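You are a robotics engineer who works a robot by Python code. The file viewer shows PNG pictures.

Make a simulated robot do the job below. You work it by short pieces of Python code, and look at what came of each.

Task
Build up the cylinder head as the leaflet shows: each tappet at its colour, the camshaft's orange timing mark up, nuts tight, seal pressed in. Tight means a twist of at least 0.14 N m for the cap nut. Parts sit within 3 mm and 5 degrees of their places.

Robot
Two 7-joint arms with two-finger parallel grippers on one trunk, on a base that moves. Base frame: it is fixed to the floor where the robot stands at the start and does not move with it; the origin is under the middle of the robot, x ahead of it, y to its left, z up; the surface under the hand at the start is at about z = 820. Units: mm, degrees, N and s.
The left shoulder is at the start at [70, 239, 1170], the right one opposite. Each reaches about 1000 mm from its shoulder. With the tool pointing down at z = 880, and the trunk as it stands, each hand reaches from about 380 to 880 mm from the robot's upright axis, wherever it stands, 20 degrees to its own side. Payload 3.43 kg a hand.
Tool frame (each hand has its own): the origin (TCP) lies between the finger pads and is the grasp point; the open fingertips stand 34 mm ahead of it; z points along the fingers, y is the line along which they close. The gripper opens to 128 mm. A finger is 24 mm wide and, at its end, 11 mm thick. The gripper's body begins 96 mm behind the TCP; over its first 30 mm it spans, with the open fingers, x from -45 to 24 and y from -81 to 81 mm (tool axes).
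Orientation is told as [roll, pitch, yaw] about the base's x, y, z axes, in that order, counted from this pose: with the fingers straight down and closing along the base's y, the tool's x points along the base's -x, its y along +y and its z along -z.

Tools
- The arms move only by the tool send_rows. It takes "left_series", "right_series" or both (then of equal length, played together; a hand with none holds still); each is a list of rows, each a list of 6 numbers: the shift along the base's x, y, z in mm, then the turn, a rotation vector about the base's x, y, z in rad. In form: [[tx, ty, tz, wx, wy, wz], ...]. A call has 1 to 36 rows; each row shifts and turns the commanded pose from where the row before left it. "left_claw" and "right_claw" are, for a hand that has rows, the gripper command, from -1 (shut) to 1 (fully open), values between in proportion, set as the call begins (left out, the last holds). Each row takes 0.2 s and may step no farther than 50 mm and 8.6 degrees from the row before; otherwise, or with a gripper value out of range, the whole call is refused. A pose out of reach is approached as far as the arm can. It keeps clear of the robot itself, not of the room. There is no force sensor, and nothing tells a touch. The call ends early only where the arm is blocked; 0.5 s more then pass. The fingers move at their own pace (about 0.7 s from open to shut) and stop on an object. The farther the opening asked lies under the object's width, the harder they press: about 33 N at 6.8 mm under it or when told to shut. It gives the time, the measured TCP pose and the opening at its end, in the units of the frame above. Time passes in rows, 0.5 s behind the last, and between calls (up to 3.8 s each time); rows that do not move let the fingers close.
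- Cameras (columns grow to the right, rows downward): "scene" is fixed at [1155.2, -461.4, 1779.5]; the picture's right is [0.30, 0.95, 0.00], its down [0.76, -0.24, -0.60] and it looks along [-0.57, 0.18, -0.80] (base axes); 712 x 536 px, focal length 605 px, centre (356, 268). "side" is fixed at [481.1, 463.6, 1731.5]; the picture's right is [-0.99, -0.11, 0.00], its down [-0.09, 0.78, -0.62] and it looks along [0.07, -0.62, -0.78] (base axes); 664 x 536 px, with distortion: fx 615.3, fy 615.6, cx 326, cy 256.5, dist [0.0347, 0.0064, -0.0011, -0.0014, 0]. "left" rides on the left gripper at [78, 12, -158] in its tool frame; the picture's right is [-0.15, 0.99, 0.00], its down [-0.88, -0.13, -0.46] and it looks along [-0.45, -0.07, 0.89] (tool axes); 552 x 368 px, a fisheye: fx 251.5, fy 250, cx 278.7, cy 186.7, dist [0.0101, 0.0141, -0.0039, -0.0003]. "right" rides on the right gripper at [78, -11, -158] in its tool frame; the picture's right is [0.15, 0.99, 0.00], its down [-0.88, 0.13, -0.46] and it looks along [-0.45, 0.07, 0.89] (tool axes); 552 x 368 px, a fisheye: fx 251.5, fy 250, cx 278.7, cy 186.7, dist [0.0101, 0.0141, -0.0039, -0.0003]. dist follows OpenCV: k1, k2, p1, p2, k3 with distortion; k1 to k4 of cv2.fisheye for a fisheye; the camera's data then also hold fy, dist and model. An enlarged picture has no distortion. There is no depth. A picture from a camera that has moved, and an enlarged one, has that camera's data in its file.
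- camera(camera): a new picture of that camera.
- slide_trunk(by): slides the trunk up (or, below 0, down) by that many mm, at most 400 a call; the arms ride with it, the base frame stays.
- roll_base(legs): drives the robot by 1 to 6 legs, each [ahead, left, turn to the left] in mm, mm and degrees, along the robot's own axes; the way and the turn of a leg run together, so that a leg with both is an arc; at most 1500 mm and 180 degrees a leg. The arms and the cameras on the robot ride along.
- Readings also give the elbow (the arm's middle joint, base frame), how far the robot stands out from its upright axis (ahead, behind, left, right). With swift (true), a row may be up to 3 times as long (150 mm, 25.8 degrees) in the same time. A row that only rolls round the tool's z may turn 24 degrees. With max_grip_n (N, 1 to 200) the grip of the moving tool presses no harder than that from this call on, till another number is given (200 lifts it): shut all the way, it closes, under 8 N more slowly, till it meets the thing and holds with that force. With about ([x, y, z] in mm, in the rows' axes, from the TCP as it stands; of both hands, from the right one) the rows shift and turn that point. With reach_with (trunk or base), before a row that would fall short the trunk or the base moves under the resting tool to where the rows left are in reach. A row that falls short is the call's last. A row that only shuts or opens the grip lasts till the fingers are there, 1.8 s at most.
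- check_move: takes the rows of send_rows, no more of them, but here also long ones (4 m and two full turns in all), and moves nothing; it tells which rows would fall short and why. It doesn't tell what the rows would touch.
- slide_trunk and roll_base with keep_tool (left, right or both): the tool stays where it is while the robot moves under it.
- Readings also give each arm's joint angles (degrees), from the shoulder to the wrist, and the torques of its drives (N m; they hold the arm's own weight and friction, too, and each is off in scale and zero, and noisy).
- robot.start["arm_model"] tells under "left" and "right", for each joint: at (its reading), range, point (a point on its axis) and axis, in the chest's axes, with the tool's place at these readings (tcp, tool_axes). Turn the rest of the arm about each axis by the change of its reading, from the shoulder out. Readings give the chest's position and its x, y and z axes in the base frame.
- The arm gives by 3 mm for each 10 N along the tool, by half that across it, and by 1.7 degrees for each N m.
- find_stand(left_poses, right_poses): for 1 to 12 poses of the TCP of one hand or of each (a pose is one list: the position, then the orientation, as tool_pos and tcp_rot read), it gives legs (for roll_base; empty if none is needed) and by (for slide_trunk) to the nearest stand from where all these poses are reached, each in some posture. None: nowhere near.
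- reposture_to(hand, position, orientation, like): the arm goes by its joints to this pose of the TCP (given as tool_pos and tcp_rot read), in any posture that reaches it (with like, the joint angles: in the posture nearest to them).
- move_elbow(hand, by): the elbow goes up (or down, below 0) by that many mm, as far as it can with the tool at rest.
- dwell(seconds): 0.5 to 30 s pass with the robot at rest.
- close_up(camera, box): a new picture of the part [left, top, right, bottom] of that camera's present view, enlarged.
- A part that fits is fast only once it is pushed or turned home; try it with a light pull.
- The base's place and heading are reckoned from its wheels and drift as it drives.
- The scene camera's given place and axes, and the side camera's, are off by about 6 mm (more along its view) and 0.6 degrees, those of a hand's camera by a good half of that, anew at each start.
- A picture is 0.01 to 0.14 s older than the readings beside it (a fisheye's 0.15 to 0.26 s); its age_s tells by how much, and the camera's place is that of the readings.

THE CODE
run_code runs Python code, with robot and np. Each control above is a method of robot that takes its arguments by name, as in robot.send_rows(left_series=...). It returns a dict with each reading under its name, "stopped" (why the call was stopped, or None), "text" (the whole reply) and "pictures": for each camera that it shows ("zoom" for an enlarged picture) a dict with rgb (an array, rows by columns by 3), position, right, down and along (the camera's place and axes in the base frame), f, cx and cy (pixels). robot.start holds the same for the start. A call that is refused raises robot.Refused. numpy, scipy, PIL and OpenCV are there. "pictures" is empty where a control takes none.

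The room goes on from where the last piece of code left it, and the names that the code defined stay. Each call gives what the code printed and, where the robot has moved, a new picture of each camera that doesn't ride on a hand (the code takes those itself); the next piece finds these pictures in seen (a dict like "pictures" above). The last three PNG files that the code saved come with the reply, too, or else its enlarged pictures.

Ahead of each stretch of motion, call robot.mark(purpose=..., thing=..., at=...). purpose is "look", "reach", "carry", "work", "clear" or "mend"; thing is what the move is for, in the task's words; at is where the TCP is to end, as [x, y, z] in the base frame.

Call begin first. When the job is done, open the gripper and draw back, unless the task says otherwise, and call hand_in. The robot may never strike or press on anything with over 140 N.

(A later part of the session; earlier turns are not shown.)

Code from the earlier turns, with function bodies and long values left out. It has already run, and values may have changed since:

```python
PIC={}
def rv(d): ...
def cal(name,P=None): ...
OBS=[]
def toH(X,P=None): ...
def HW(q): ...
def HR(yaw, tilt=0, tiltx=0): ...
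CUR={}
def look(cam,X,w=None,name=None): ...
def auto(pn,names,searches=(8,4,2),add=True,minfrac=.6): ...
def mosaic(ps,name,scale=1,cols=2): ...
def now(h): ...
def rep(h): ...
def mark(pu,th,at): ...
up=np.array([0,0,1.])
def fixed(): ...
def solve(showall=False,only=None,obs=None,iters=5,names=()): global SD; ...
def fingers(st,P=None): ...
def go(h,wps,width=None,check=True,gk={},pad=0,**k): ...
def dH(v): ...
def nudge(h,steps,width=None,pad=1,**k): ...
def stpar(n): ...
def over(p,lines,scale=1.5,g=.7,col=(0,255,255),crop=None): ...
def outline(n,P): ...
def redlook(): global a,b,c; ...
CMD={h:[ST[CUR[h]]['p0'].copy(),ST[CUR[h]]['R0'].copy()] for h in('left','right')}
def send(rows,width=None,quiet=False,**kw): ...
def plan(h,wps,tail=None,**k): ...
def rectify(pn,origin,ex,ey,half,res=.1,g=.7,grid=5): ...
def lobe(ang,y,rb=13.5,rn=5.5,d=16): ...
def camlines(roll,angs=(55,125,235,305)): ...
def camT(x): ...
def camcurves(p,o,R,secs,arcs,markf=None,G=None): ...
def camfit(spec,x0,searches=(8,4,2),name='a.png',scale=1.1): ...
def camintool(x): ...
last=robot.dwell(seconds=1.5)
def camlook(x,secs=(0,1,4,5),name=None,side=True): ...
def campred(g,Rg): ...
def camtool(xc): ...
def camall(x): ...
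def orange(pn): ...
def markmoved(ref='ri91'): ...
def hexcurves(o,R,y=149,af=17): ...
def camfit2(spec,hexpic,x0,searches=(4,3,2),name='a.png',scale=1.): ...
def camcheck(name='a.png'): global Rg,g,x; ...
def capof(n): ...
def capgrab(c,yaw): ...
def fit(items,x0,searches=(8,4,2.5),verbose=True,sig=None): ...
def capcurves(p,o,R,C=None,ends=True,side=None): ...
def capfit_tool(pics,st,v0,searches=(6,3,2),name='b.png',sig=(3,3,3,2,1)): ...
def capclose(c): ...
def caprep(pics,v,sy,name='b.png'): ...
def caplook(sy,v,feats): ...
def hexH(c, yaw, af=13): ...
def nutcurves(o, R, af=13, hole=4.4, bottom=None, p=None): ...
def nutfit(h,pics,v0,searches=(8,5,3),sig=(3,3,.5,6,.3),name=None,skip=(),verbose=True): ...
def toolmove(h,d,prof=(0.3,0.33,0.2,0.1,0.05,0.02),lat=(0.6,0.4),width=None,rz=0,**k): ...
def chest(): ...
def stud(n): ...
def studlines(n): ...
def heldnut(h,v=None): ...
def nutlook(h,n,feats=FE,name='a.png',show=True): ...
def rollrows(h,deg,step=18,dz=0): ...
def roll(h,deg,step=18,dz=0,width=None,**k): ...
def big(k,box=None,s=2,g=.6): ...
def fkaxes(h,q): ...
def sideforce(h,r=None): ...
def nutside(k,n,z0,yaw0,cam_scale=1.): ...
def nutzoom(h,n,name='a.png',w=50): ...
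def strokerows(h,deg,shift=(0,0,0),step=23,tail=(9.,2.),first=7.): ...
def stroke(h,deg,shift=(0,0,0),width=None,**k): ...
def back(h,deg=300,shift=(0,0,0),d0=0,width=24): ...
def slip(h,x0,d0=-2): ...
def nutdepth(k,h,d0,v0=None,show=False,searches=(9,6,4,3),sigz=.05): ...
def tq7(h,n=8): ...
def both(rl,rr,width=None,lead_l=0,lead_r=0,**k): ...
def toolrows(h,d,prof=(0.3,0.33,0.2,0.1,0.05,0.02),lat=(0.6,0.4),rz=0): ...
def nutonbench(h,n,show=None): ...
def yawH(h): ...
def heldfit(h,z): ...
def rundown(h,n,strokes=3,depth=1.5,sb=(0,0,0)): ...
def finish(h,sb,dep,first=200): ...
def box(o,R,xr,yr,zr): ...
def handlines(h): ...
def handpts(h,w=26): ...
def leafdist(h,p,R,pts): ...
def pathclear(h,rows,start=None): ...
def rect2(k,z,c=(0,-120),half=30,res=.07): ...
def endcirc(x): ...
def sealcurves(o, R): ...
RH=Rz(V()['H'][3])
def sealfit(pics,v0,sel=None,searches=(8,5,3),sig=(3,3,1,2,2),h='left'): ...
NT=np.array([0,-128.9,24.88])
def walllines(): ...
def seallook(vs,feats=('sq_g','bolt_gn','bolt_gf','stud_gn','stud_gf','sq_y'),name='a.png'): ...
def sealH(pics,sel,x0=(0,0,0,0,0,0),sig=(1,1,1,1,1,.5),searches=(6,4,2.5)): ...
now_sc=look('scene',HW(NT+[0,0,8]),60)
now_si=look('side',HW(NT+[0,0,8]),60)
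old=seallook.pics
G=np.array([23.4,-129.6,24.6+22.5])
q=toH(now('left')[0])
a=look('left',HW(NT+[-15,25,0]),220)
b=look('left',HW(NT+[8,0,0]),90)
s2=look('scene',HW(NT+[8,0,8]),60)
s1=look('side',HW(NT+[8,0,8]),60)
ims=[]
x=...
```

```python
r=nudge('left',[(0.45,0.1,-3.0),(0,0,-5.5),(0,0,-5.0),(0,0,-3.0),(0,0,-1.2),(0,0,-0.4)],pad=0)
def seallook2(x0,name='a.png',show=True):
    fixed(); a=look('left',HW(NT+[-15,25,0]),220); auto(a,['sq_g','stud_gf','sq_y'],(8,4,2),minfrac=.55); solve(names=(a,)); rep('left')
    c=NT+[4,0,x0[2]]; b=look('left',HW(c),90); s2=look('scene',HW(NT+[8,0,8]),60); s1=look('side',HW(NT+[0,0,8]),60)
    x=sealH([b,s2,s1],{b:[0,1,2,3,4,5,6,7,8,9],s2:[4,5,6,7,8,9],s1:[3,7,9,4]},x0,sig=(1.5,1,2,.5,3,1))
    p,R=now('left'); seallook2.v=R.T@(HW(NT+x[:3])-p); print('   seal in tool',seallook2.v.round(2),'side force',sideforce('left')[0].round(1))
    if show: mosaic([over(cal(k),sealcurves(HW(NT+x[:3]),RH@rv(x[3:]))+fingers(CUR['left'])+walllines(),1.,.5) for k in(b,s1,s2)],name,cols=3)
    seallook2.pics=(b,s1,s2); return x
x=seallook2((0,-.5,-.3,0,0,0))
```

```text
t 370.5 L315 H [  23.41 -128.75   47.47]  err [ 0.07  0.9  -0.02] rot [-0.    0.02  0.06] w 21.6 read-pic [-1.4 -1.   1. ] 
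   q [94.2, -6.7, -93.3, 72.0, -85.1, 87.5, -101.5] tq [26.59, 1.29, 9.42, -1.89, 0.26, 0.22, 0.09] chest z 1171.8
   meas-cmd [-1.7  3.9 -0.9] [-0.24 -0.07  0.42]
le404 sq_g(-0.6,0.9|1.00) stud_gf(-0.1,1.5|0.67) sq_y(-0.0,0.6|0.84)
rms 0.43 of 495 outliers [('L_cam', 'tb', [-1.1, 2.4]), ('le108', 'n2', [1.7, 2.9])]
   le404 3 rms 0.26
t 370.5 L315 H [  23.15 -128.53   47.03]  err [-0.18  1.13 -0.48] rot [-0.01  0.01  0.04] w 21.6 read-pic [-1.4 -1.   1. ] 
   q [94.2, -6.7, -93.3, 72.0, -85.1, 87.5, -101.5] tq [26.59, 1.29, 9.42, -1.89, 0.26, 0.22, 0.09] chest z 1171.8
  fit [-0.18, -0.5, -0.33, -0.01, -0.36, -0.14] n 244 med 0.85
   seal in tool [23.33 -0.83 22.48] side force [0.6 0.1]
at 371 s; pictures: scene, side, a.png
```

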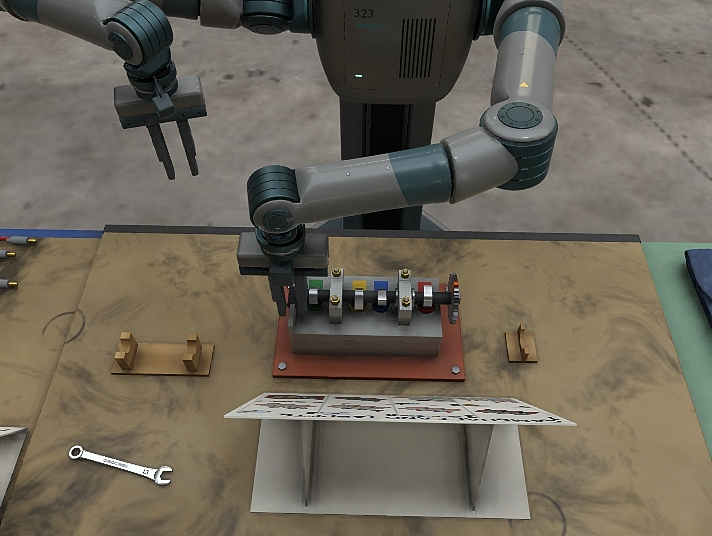

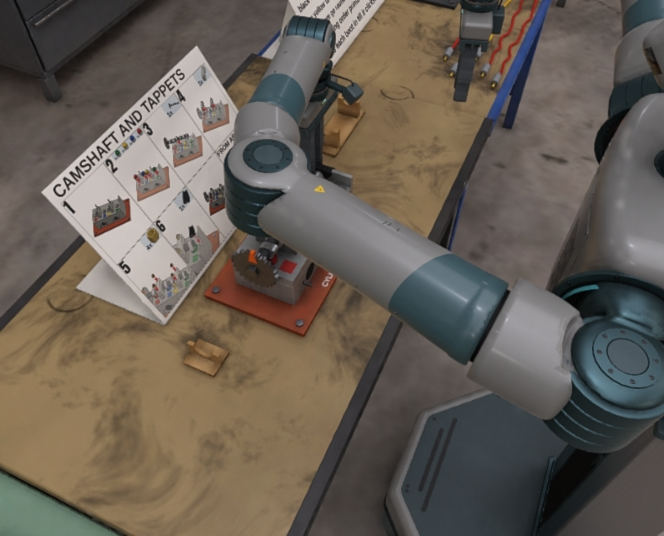

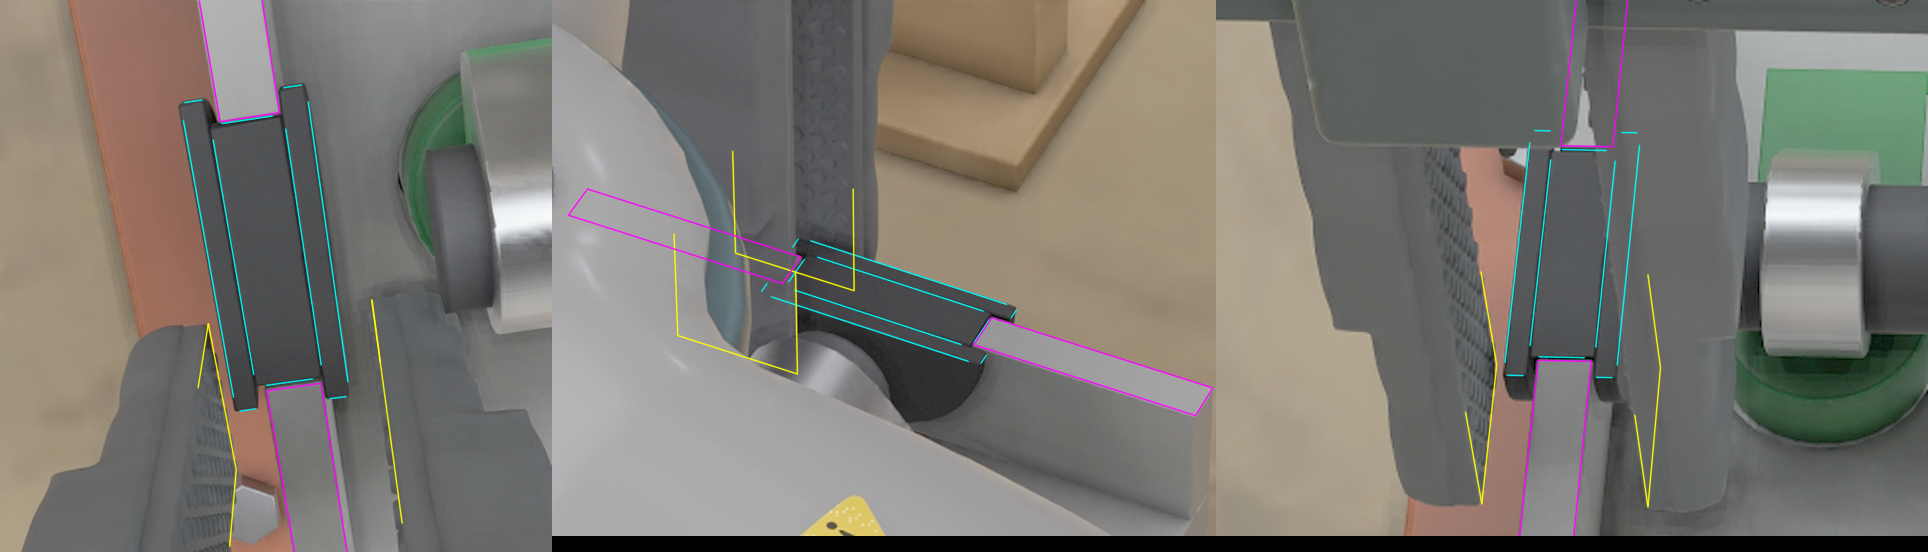

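```python
send({'left':[[0.]*6]},{'left':0}); assert 13.5<last['left_width']<16.2
r=nudge('left',[(0,0,1.4),(0,0,0.9)],pad=0)
x=seallook2((0,0,1.5,0,0,0))
```

```text
t 371.1 L317 H [  23.08 -129.11   47.55]  err [-0.25  0.55  0.04] rot [ 0.14 -0.12  0.14] w 15.0 read-pic [-0.2 -0.3  1.6] 
   q [94.3, -6.8, -93.4, 71.9, -85.1, 87.6, -101.5] tq [26.56, 0.69, 9.05, -1.49, 0.22, 0.22, 0.15] chest z 1171.8
   meas-cmd [-2.   3.5 -0.8] [-0.1  -0.22  0.5 ]
t 371.6 L319 H [  23.09 -129.16   47.53]  err [ 0.01 -0.06 -2.31] rot [0.09 0.05 0.07] w 15.0 read-pic [-0.2 -0.2  1.6] 
   q [94.3, -6.8, -93.4, 71.9, -85.1, 87.7, -101.4] tq [27.61, 2.57, 10.43, -1.03, 0.05, 0.07, 0.14] chest z 1171.7
   meas-cmd [-2.   3.5 -3.1] [-0.   -0.17  0.57]
le408 sq_g(-1.7,-0.2|0.98) stud_gf(-1.2,0.3|0.69) sq_y(-0.9,-1.0|0.88)
rms 0.43 of 498 outliers [('L_cam', 'tb', [-1.1, 2.4]), ('le108', 'n2', [1.7, 2.8])]
   le408 3 rms 0.41
t 371.6 L319 H [  23.27 -128.6    47.17]  err [ 0.21  0.51 -2.68] rot [0.09 0.03 0.03] w 15.0 read-pic [-0.2 -0.2  1.6] 
   q [94.3, -6.8, -93.4, 71.9, -85.1, 87.7, -101.4] tq [27.61, 2.57, 10.43, -1.03, 0.05, 0.07, 0.14] chest z 1171.7
  fit [-0.38, -0.04, -0.08, -0.07, 0.54, 1.05] n 238 med 0.8
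   seal in tool [23.7  -0.33 22.32] side force [-0.3  0.5]
at 372 s; pictures: scene, side, a.png
```

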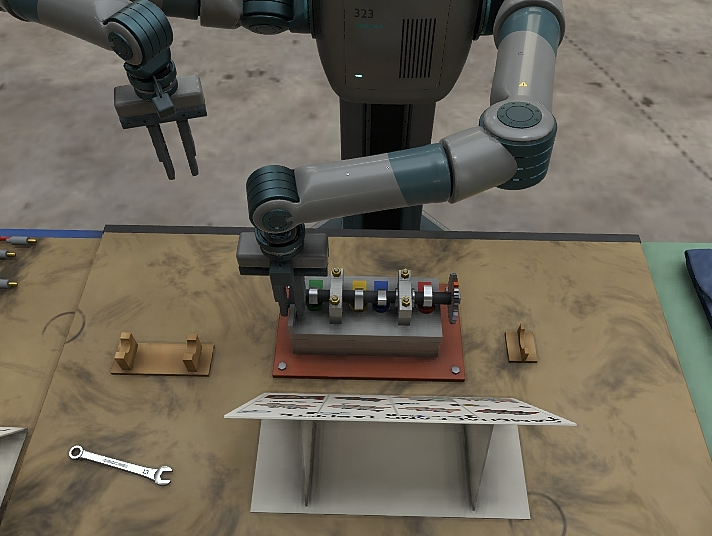

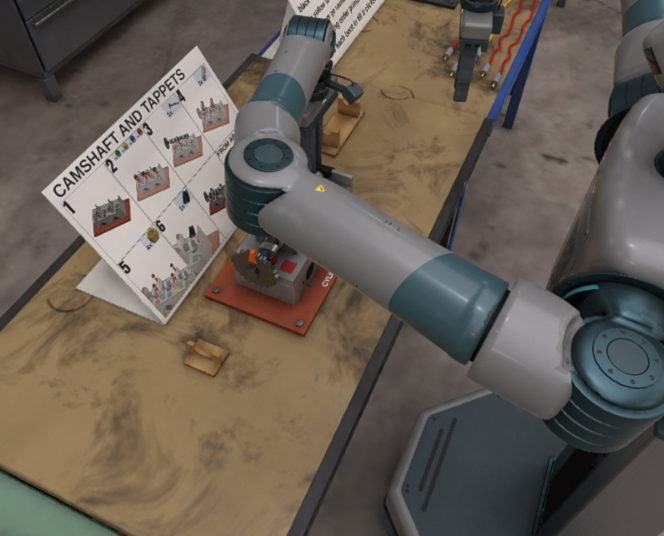

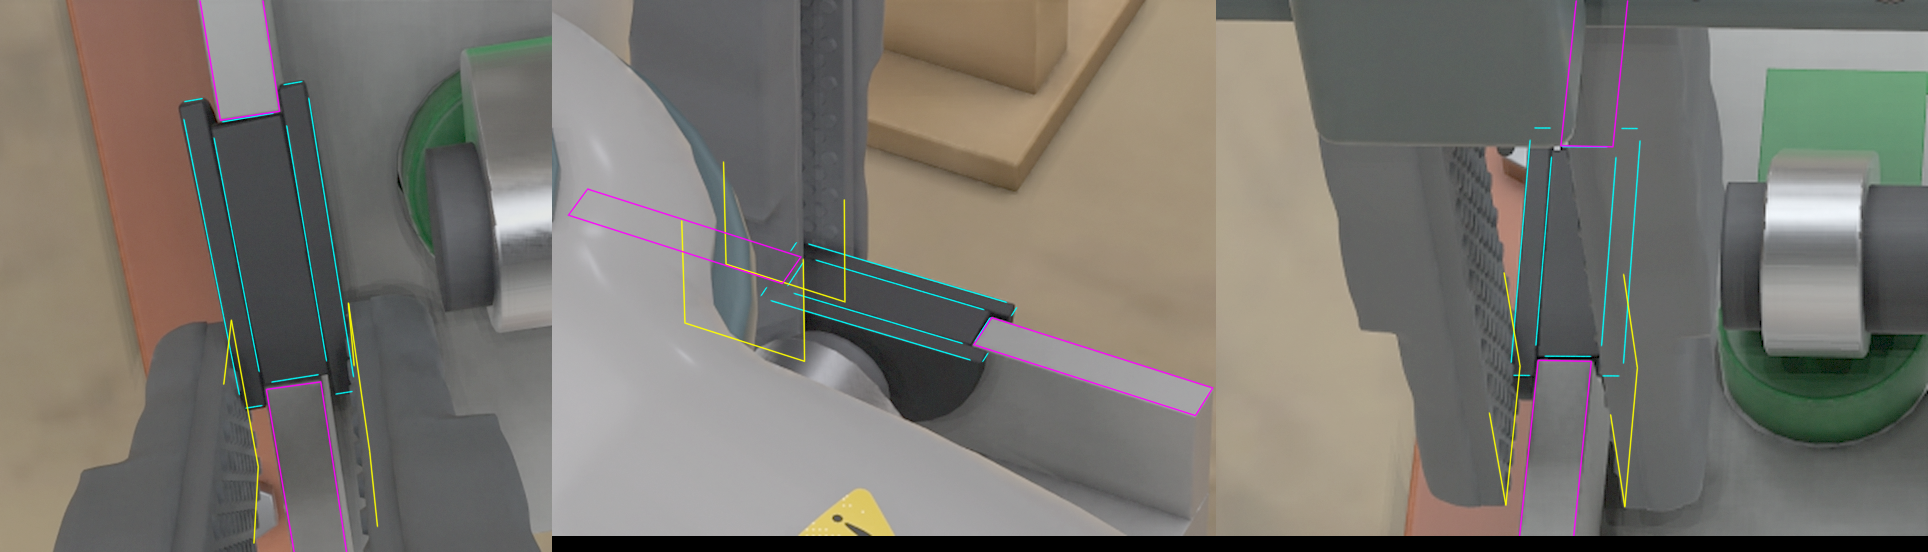

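```python
ims=[]
for k in(old[1],'le405',seallook2.pics[0]):
    print(k,PIC[k]['st']); ims.append(rectify(k,HW(NT),dH([0,1,0]),dH([1,0,0]),26,.06,.45,0)[:,170:700])
im2=[rectify(k,HW(NT+[0,7.85,0]),dH([-1,0,0]),dH([0,0,-1]),26,.06,.5,0)[100:650,336:866] for k in(old[2],'si407',seallook2.pics[1])]
mosaic([np.vstack([a_,b_]) for a_,b_ in zip(ims,im2)],'a.png',cols=3)
```

```text
le393 L307
le405 L315
le409 L319
at 372 s; pictures: a.png
```

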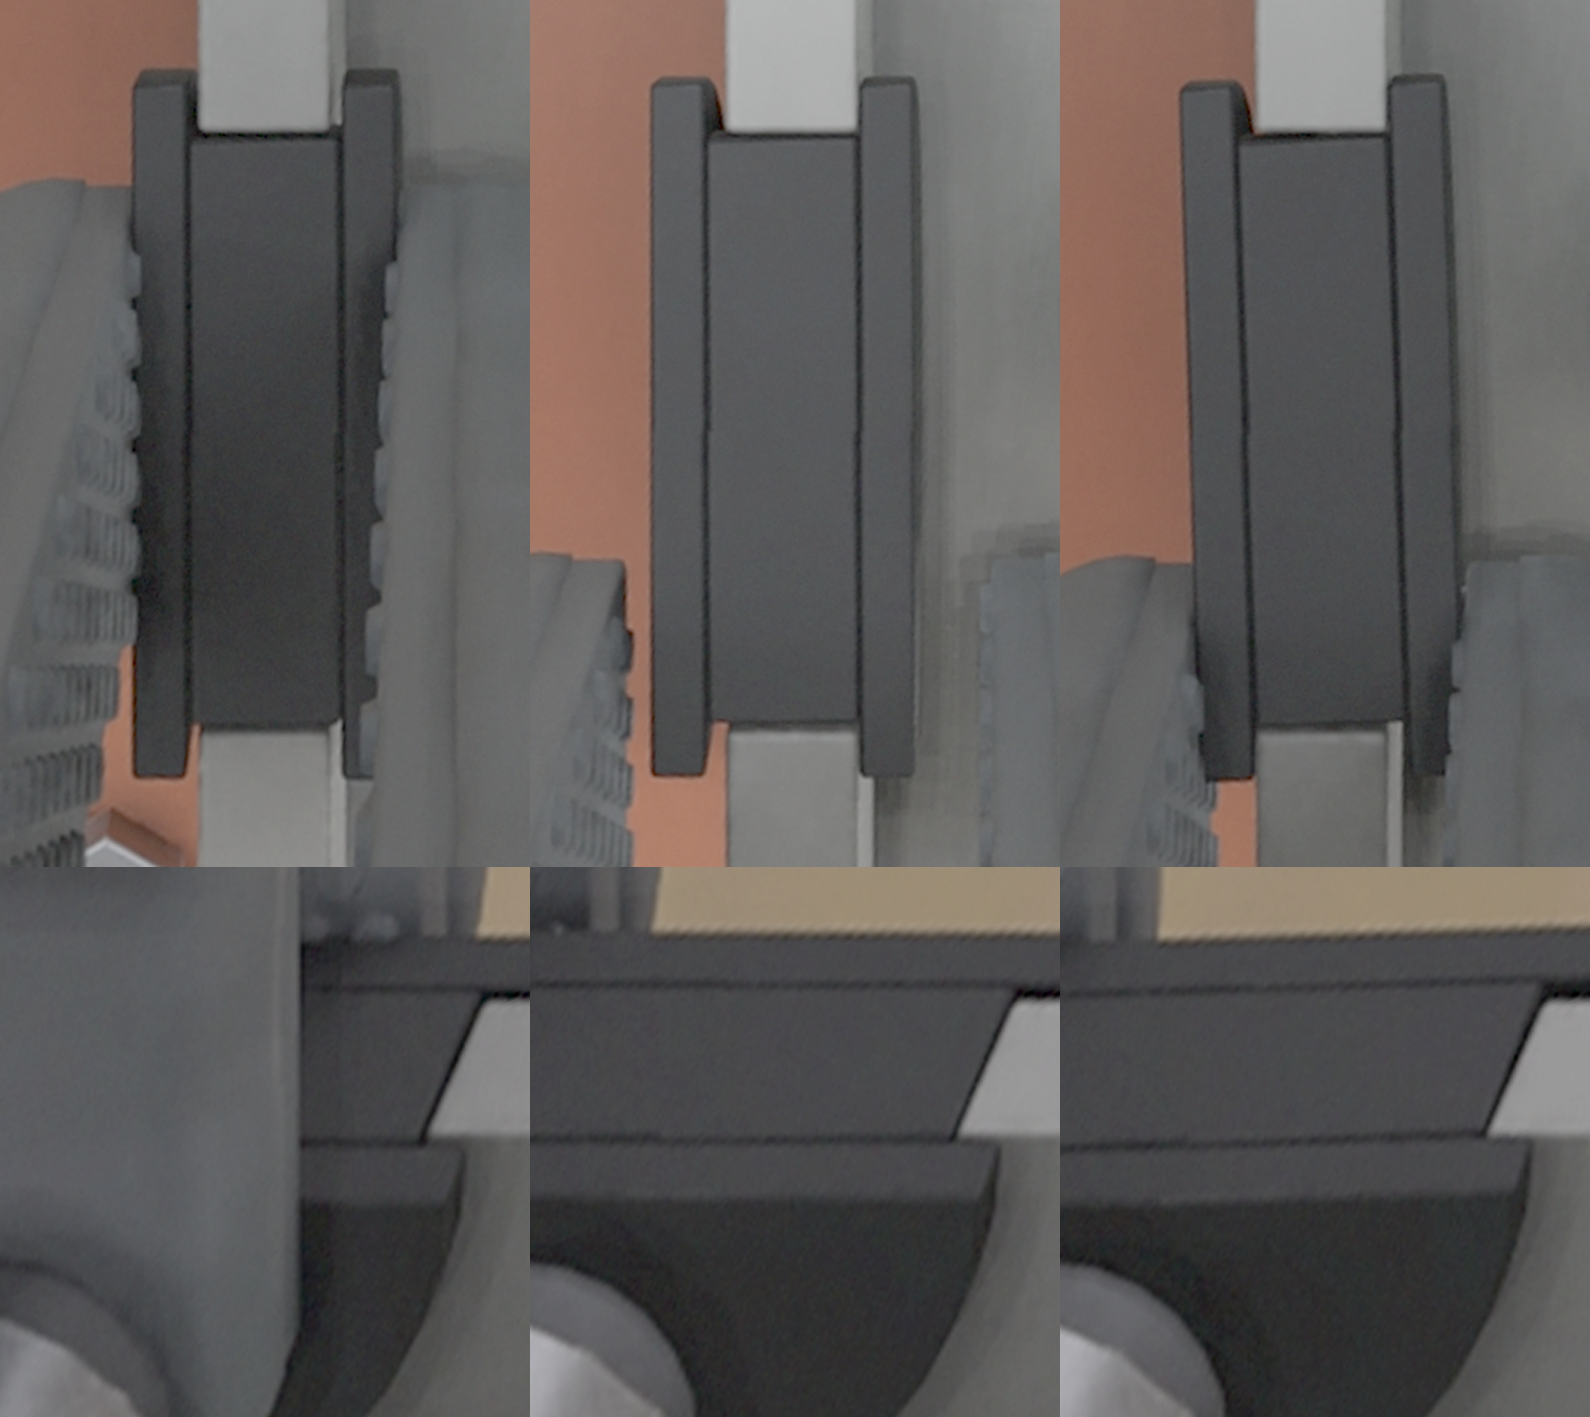

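```python
mark('mend','seal',now('left')[0]+up*13)
r=nudge('left',[(0,0,1.8,0,0,-0.5),(0,0,4.0,0,0,-0.3),(0,0,4.0),(0,0,2.0),(0,0,0.6)],pad=0)
x=seallook2((0,0,13.5,0,0,0.4))
```

```text
t 373.0 L321 H [  22.68 -127.67   61.29]  err [-0.59  0.93  1.72] rot [-0.36  0.02 -0.27] w 14.9 read-pic [-0.4 -0.2  0.7] 
   q [95.3, -6.4, -92.5, 72.2, -84.3, 88.3, -102.4] tq [26.9, 2.0, 10.11, -1.13, 0.27, 0.23, 0.04] chest z 1171.8
   meas-cmd [-2.4  4.9 -1.7] [-0.37 -0.17  0.26]
le412 sq_g(2.0,-1.8|0.61) stud_gf(-0.3,0.3|0.33)! sq_y(4.1,-2.8|0.89)
rms 0.43 of 500 outliers [('L_cam', 'tb', [-1.1, 2.4]), ('le108', 'n2', [1.7, 2.8])]
   le412 2 rms 0.83
t 373.0 L321 H [  23.31 -128.59   60.71]  err [0.01 0.01 1.15] rot [-0.42 -0.01 -0.3 ] w 14.9 read-pic [-0.4 -0.2  0.7] 
   q [95.3, -6.4, -92.5, 72.2, -84.3, 88.3, -102.4] tq [26.9, 2.0, 10.11, -1.13, 0.27, 0.23, 0.04] chest z 1171.8
  fit [-0.33, 0.52, 13.61, 0.14, -0.81, 0.29] n 238 med 0.58
   seal in tool [23.68 -0.07 22.16] side force [0.6 0.1]
at 373 s; pictures: scene, side, a.png
```

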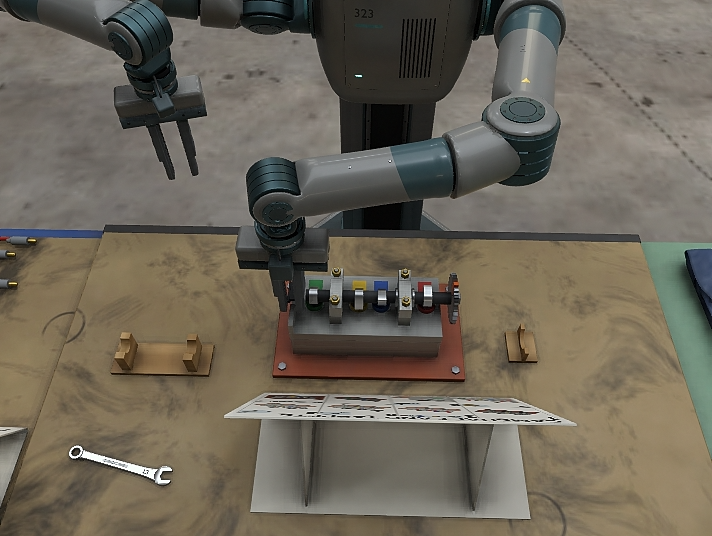

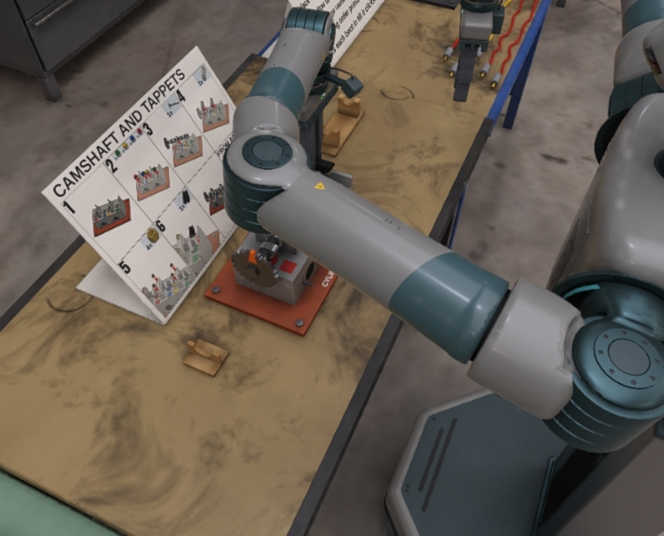

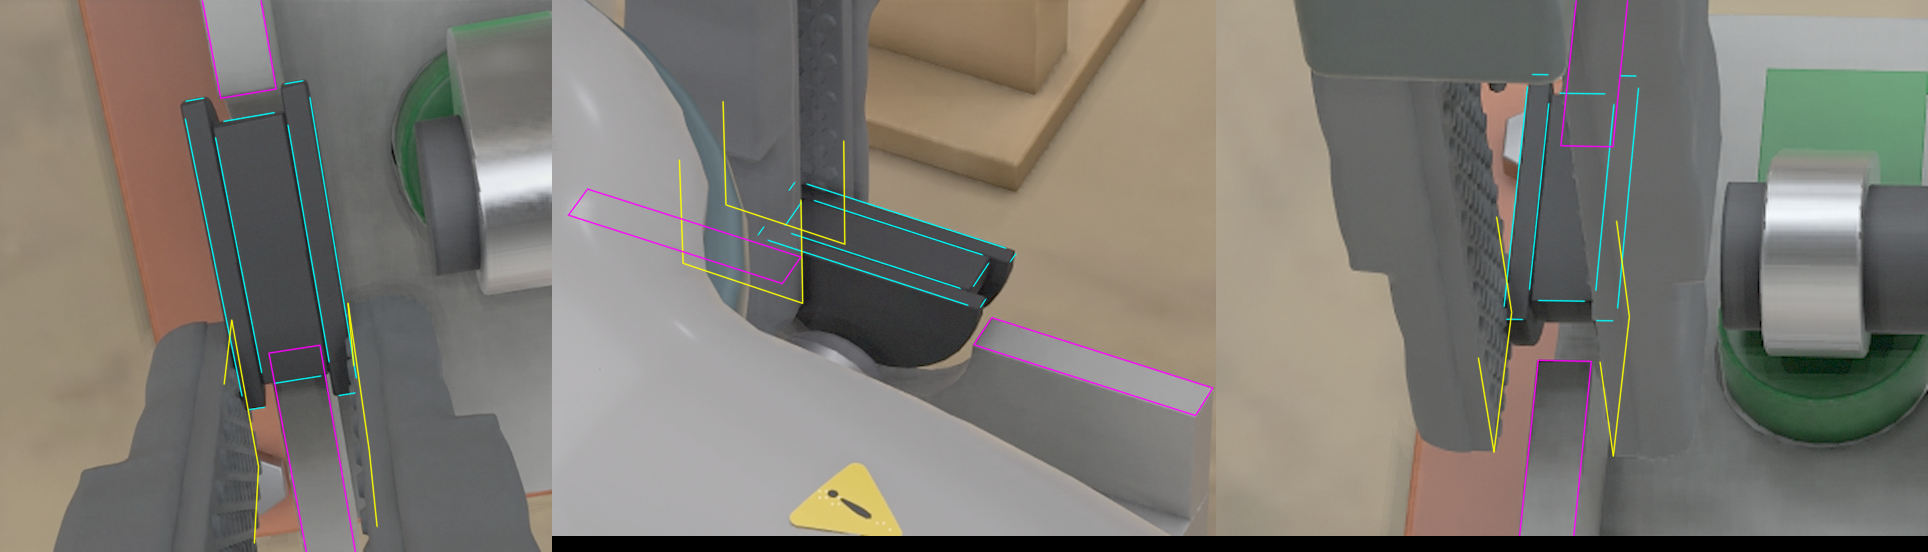

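```python
r=nudge('left',[(0.1,-0.45,-0.6),(0,0,-1.8),(0,0,-2.2),(0,0,-1.8),(0,0,-0.7)],pad=0)
x=seallook2((0,0,7.5,0,0,0.3))
```

```text
t 374.3 L323 H [  23.34 -129.07   54.56]  err [-0.07 -0.04  0.95] rot [ 0.08  0.13 -0.08] w 14.9 read-pic [-1.3 -0.4 -0.9] 
   q [94.7, -6.7, -92.8, 71.8, -84.7, 88.0, -102.6] tq [26.56, 1.97, 9.15, -1.86, 0.05, 0.02, 0.15] chest z 1171.7
   meas-cmd [-1.9  4.  -1.3] [-0.35 -0.07  0.16]
le416 sq_g(0.8,-0.6|1.00) stud_gf(-1.5,-2.5|0.64) sq_y(-1.2,0.3|0.88)
rms 0.44 of 503 outliers [('L_cam', 'tb', [-1.1, 2.4]), ('le108', 'n2', [1.7, 2.8])]
   le416 3 rms 0.93
t 374.3 L323 H [  23.54 -129.18   55.76]  err [ 0.11 -0.15  2.16] rot [ 0.09  0.16 -0.03] w 14.9 read-pic [-1.3 -0.4 -0.9] 
   q [94.7, -6.7, -92.8, 71.8, -84.7, 88.0, -102.6] tq [26.56, 1.97, 9.15, -1.86, 0.05, 0.02, 0.15] chest z 1171.7
  fit [-0.03, -0.16, 8.14, 0.18, -1.88, 0.87] n 237 med 0.65
   seal in tool [23.55 -0.21 22.76] side force [-0.3  0.7]
at 374 s; pictures: scene, side, a.png
```

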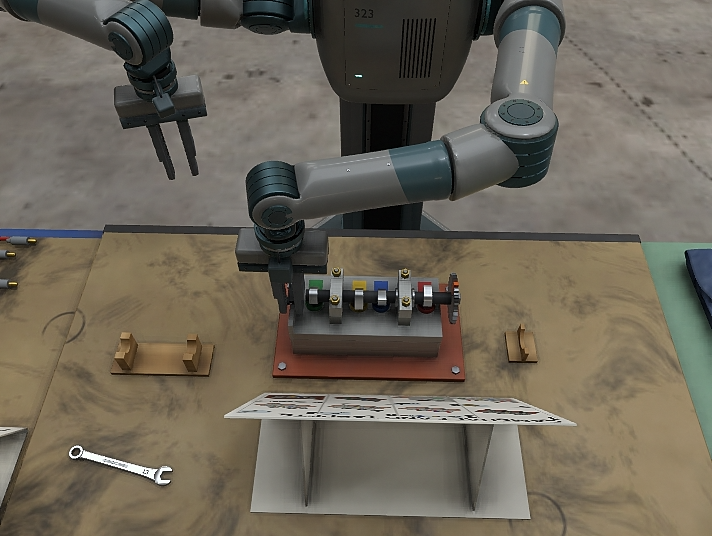

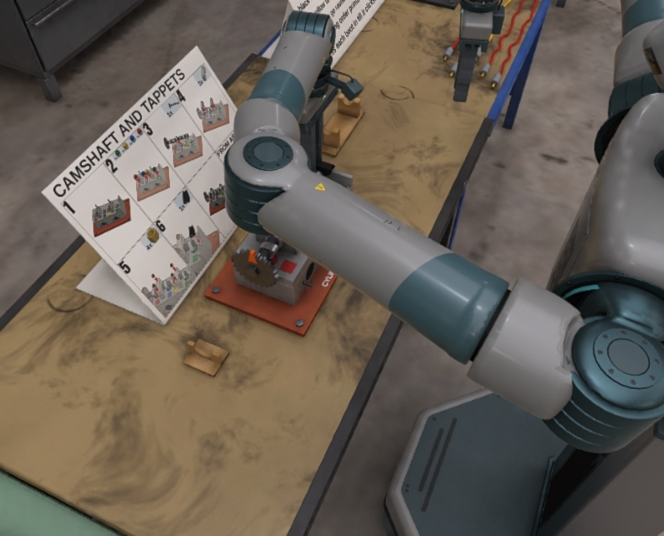

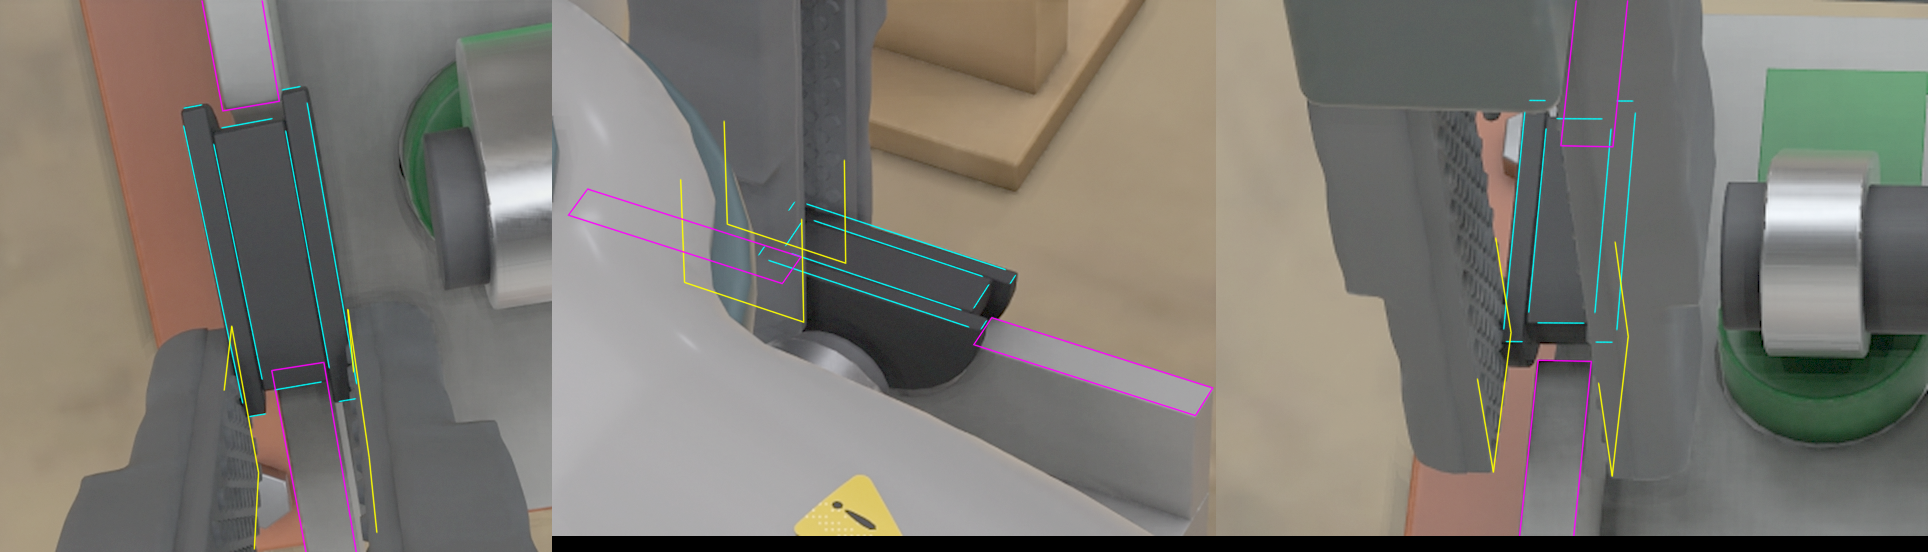

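```python
OBS[:]=[o for o in OBS if o[0] not in('le412','le416')]
r=nudge('left',[(0,0.05,-1.6,0,0,-0.2),(0,0,-2.2),(0,0,-1.5),(0,0,-0.5)],pad=1)
x=seallook2((0,0,2,0,0,0.3))
```

```text
t 375.4 L325 H [  23.67 -128.48   49.41]  err [ 0.13  0.65 -0.55] rot [-0.14 -0.13  0.3 ] w 14.9 read-pic [-0.  -0.2 -0.5] 
   q [94.3, -6.6, -93.1, 71.9, -85.0, 87.6, -102.6] tq [26.25, 0.45, 9.1, -0.77, 0.09, 0.18, 0.01] chest z 1171.8
   meas-cmd [-1.6  4.6 -0.7] [-0.47 -0.16  0.51]
le420 sq_g(-0.6,-1.3|1.00) stud_gf(-0.8,-2.6|0.64) sq_y(-1.5,-1.4|0.86)
rms 0.43 of 501 outliers [('L_cam', 'tb', [-1.1, 2.4]), ('le108', 'n2', [1.7, 2.8])]
   le420 3 rms 0.35
t 375.4 L325 H [  24.16 -128.41   50.05]  err [0.65 0.73 0.07] rot [-0.09 -0.11  0.27] w 14.9 read-pic [-0.  -0.2 -0.5] 
   q [94.3, -6.6, -93.1, 71.9, -85.0, 87.6, -102.6] tq [26.25, 0.45, 9.1, -0.77, 0.09, 0.18, 0.01] chest z 1171.8
  fit [0.61, 0.32, 2.61, 0.01, -1.74, 0.29] n 237 med 0.55
   seal in tool [23.57 -0.43 22.54] side force [-0.1  0.1]
at 375 s; pictures: scene, side, a.png
```

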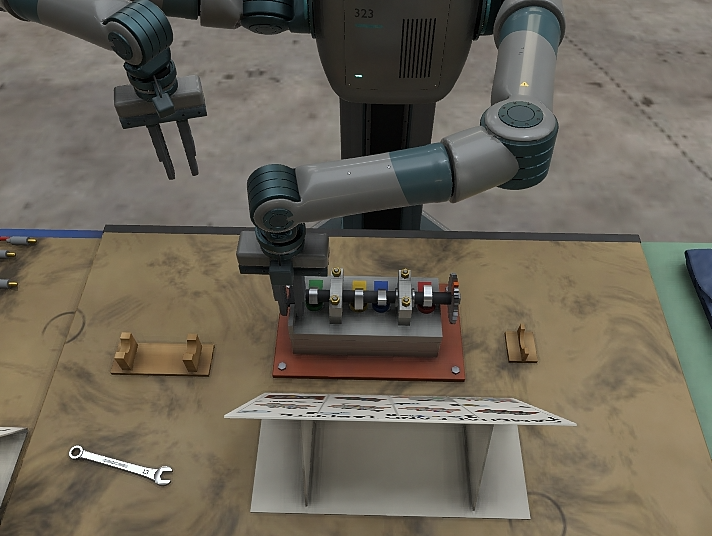

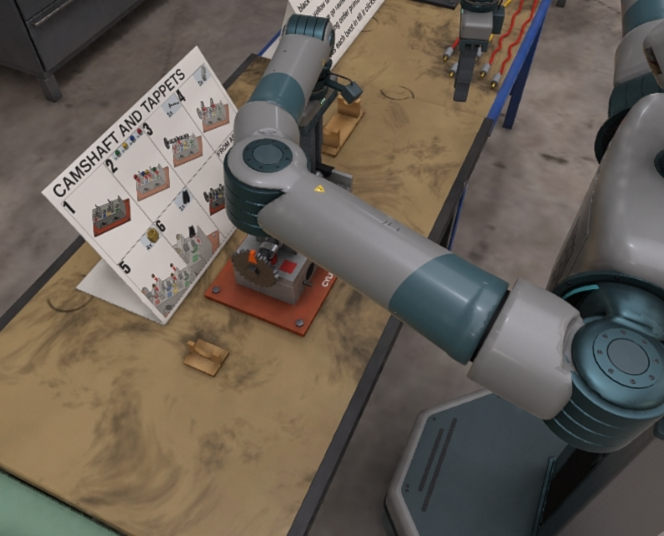

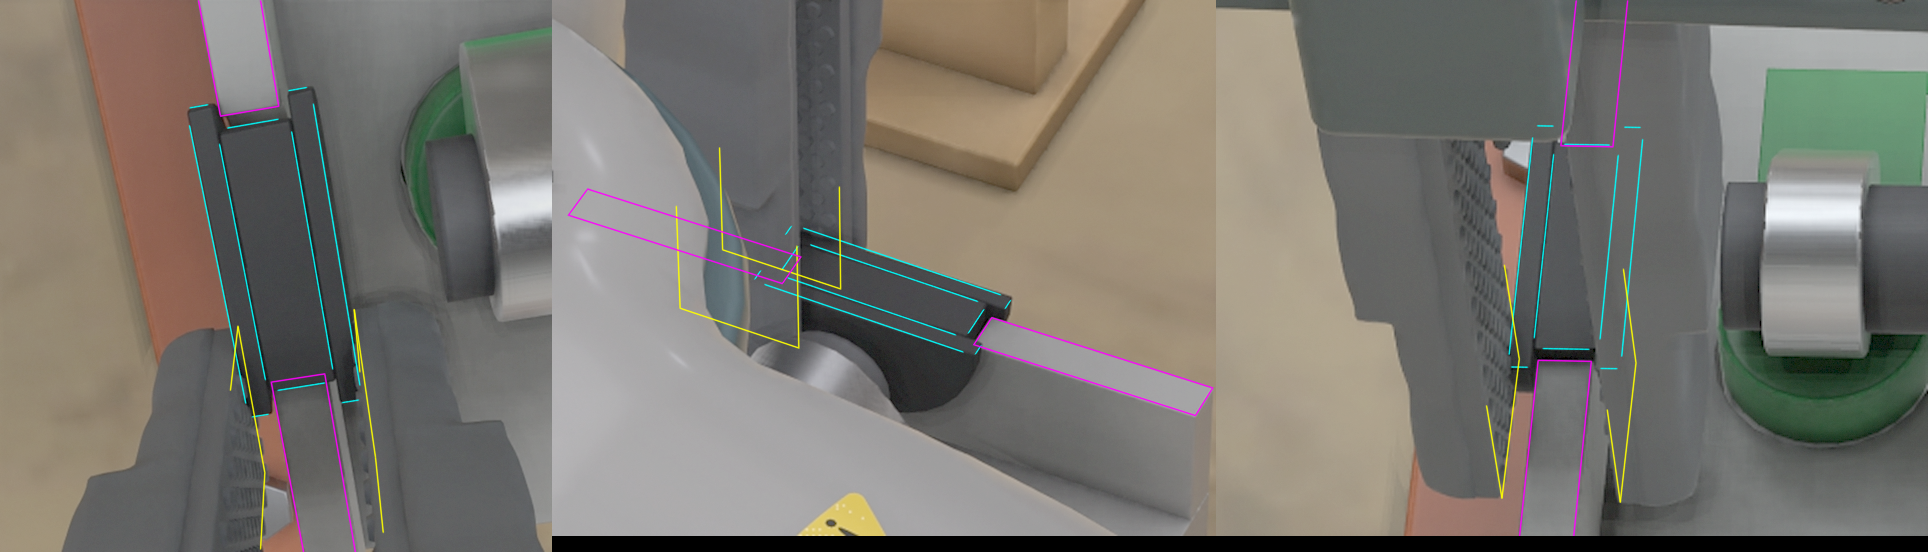

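```python
mark('work','seal',now('left')[0]-up*2.6)
r=nudge('left',[(-0.4,-0.2,-1.2),(0,0,-1.8),(0,0,-1.8),(0,0,-1.5),(0,0,-0.8)],pad=1)
x=seallook2((0,0,0,0,0,0))
def cmpviews(pics,name='b.png'):
    b,s1,s2=pics
    a_=rectify(b,HW(NT),dH([0,1,0]),dH([1,0,0]),26,.06,.45,0)[:,170:700]
    b_=rectify(s1,HW(NT+[0,7.85,0]),dH([-1,0,0]),dH([0,0,-1]),26,.06,.5,0)[100:650,336:866]
    return np.vstack([a_,b_])
mosaic([cmpviews(old[1:]),cmpviews(('le405','si407',None)),cmpviews(seallook2.pics)],'b.png',cols=3)
```

```text
t 376.7 L327 H [  23.31 -128.44   47.53]  err [-0.45  0.17  4.58] rot [0.01 0.11 0.08] w 14.9 read-pic [-2.  -0.2  0.5] 
   q [94.1, -6.7, -93.2, 71.7, -85.1, 87.5, -102.6] tq [20.39, 0.45, 5.74, -0.88, 0.72, 0.13, 0.07] chest z 1172.2
   meas-cmd [-1.5  4.8  4.5] [-0.42 -0.03  0.55]
le424 sq_g(1.0,-0.2|1.00) stud_gf(2.1,0.1|0.67) sq_y(1.7,-0.8|0.84)
rms 0.43 of 504 outliers [('L_cam', 'tb', [-1.1, 2.4]), ('le108', 'n2', [1.7, 2.8])]
   le424 3 rms 0.27
t 376.7 L327 H [  23.37 -128.91   47.13]  err [-0.4  -0.29  4.18] rot [0.01 0.1  0.04] w 14.9 read-pic [-2.  -0.2  0.5] 
   q [94.1, -6.7, -93.2, 71.7, -85.1, 87.5, -102.6] tq [20.39, 0.45, 5.74, -0.88, 0.72, 0.13, 0.07] chest z 1172.2
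  fit [-0.37, 0.16, -0.0, -0.19, -0.01, 0.2] n 233 med 0.68
   seal in tool [23.72 -0.09 22.27] side force [2.2 0.8]
at 377 s; pictures: scene, side, a.png, b.png
```

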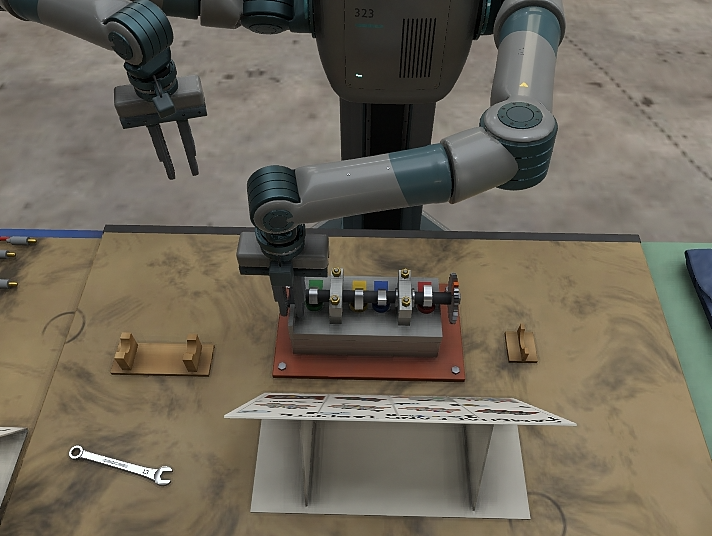

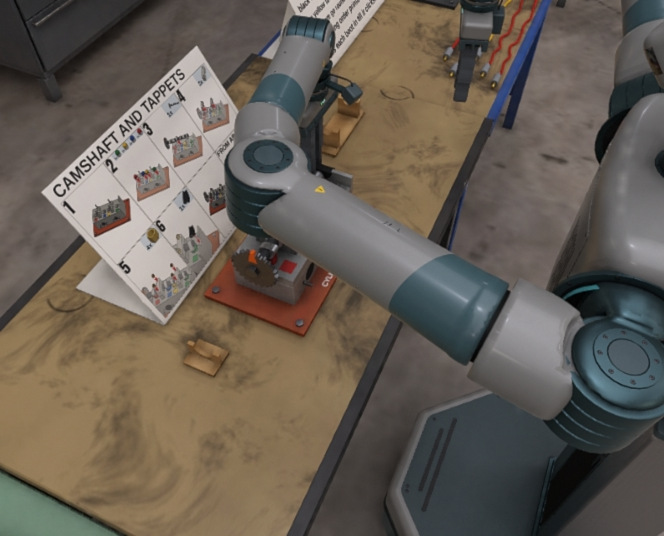

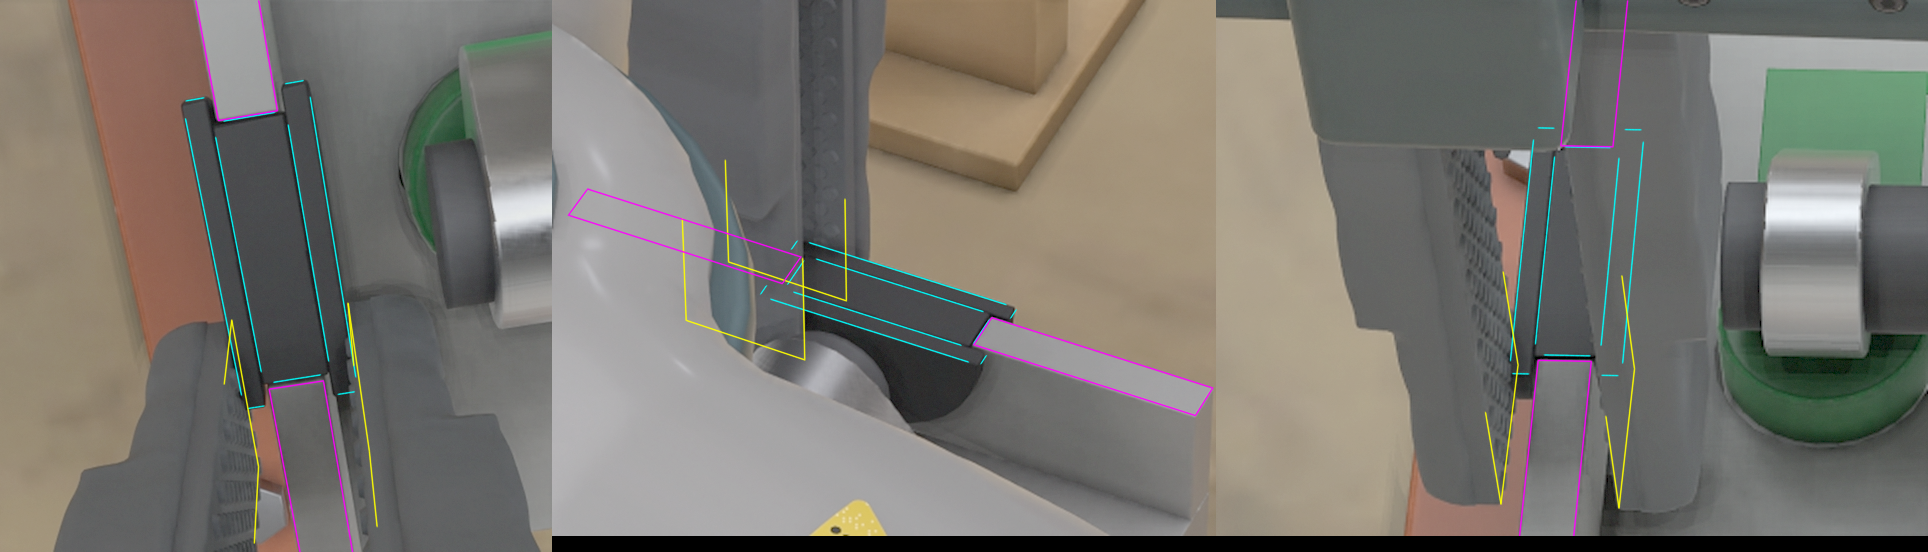

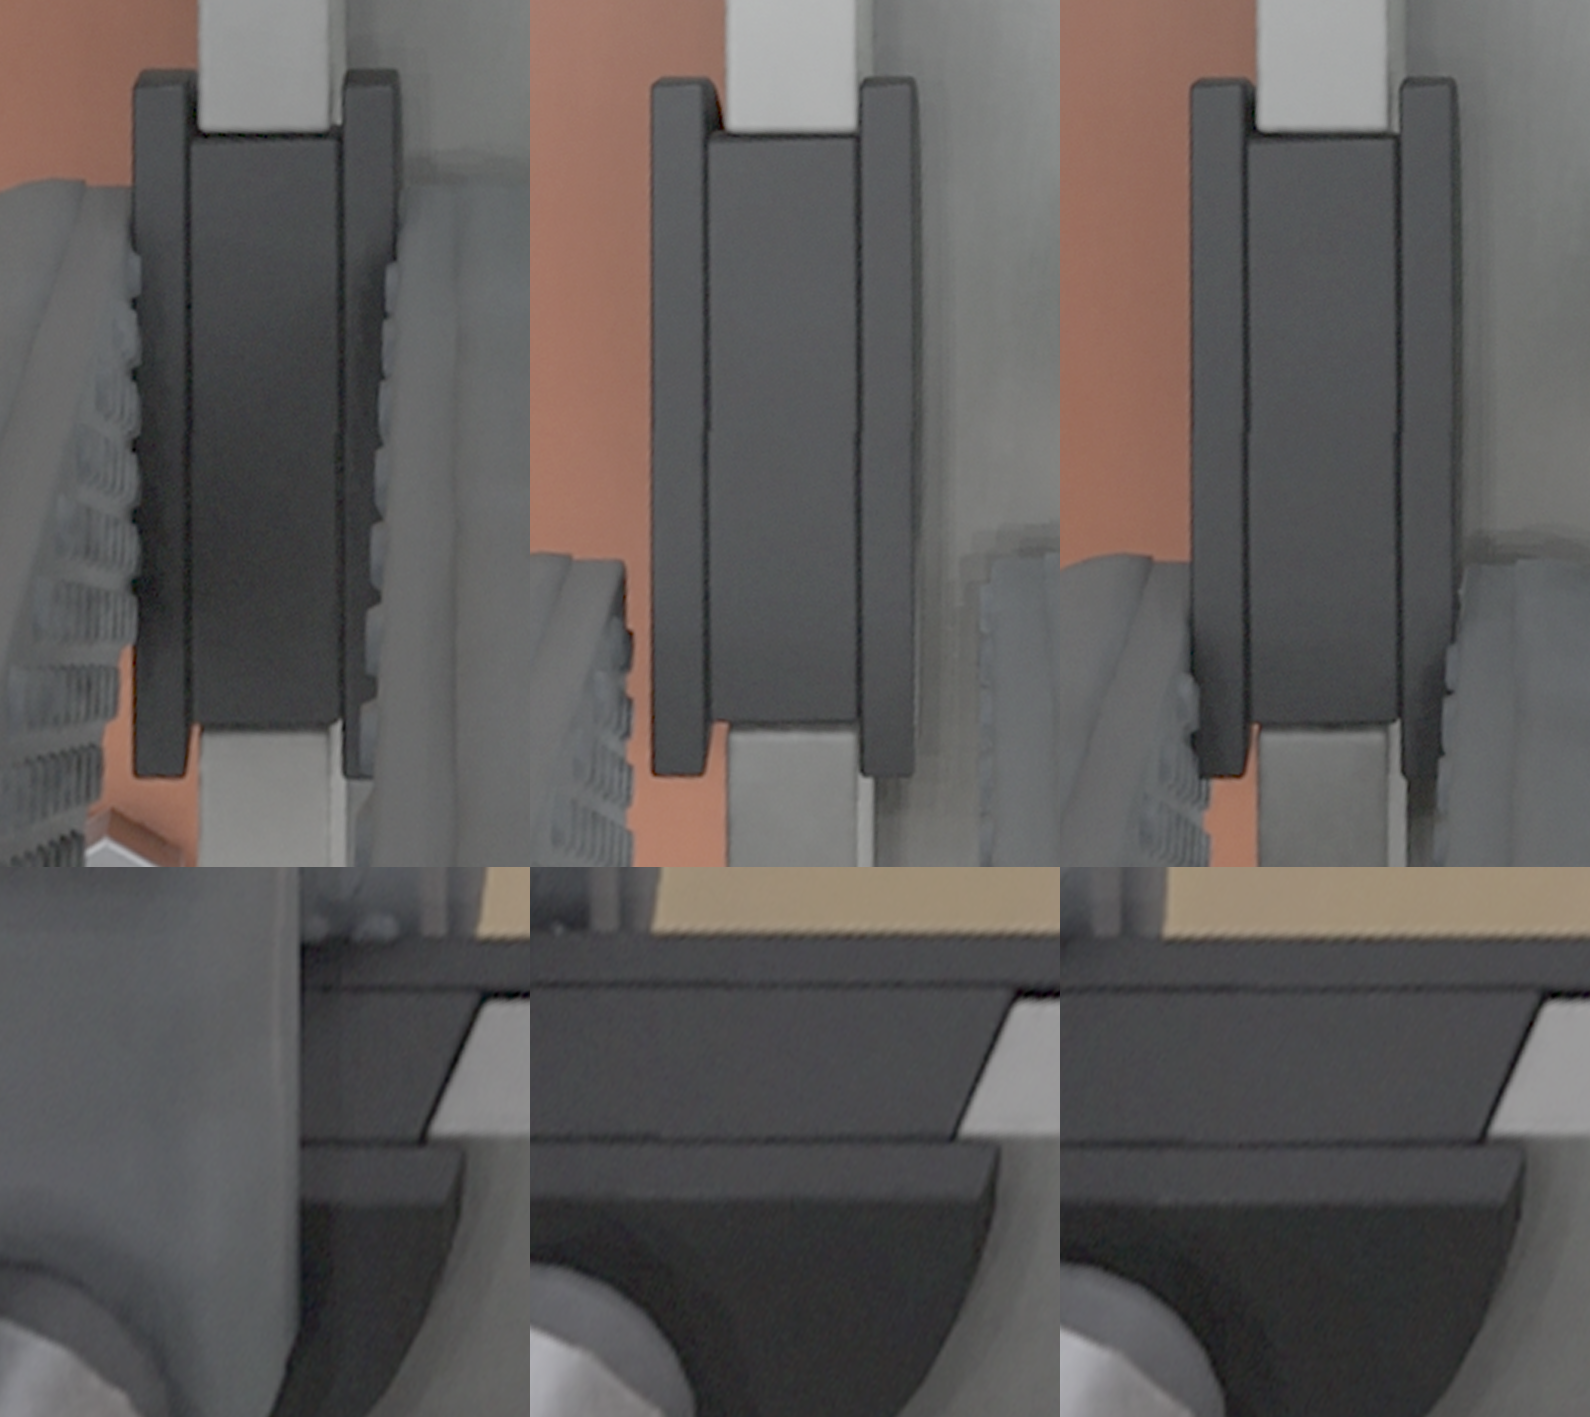

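```python
print(now('left'))
print(CMD)
```

```text
(array([ 605.14461905, -401.30361383,  952.68747927]), array([[-9.43245003e-01,  3.32094317e-01, -1.49288652e-03],
       [ 3.32096894e-01,  9.43242996e-01, -2.07454628e-03],
       [ 7.19209724e-04, -2.45258839e-03, -9.99996734e-01]]))
{'left': [array([ 605.19312142, -405.88514966,  947.76701048]), array([[-9.39922278e-01,  3.41388371e-01,  3.03713154e-04],
       [ 3.41385626e-01,  9.39910321e-01,  4.94401556e-03],
       [ 1.40236629e-03,  4.75067367e-03, -9.99987732e-01]])], 'right': [array([ 338.90155838, -522.68092426, 1055.41260408]), array([[ 9.98506966e-01, -5.44875421e-02,  3.86608355e-03],
       [-5.44867121e-02, -9.98514445e-01, -3.19776676e-04],
       [ 3.87776411e-03,  1.08649057e-04, -9.99992476e-01]])]}
at 377 s; pictures: none, as the robot has not moved
```

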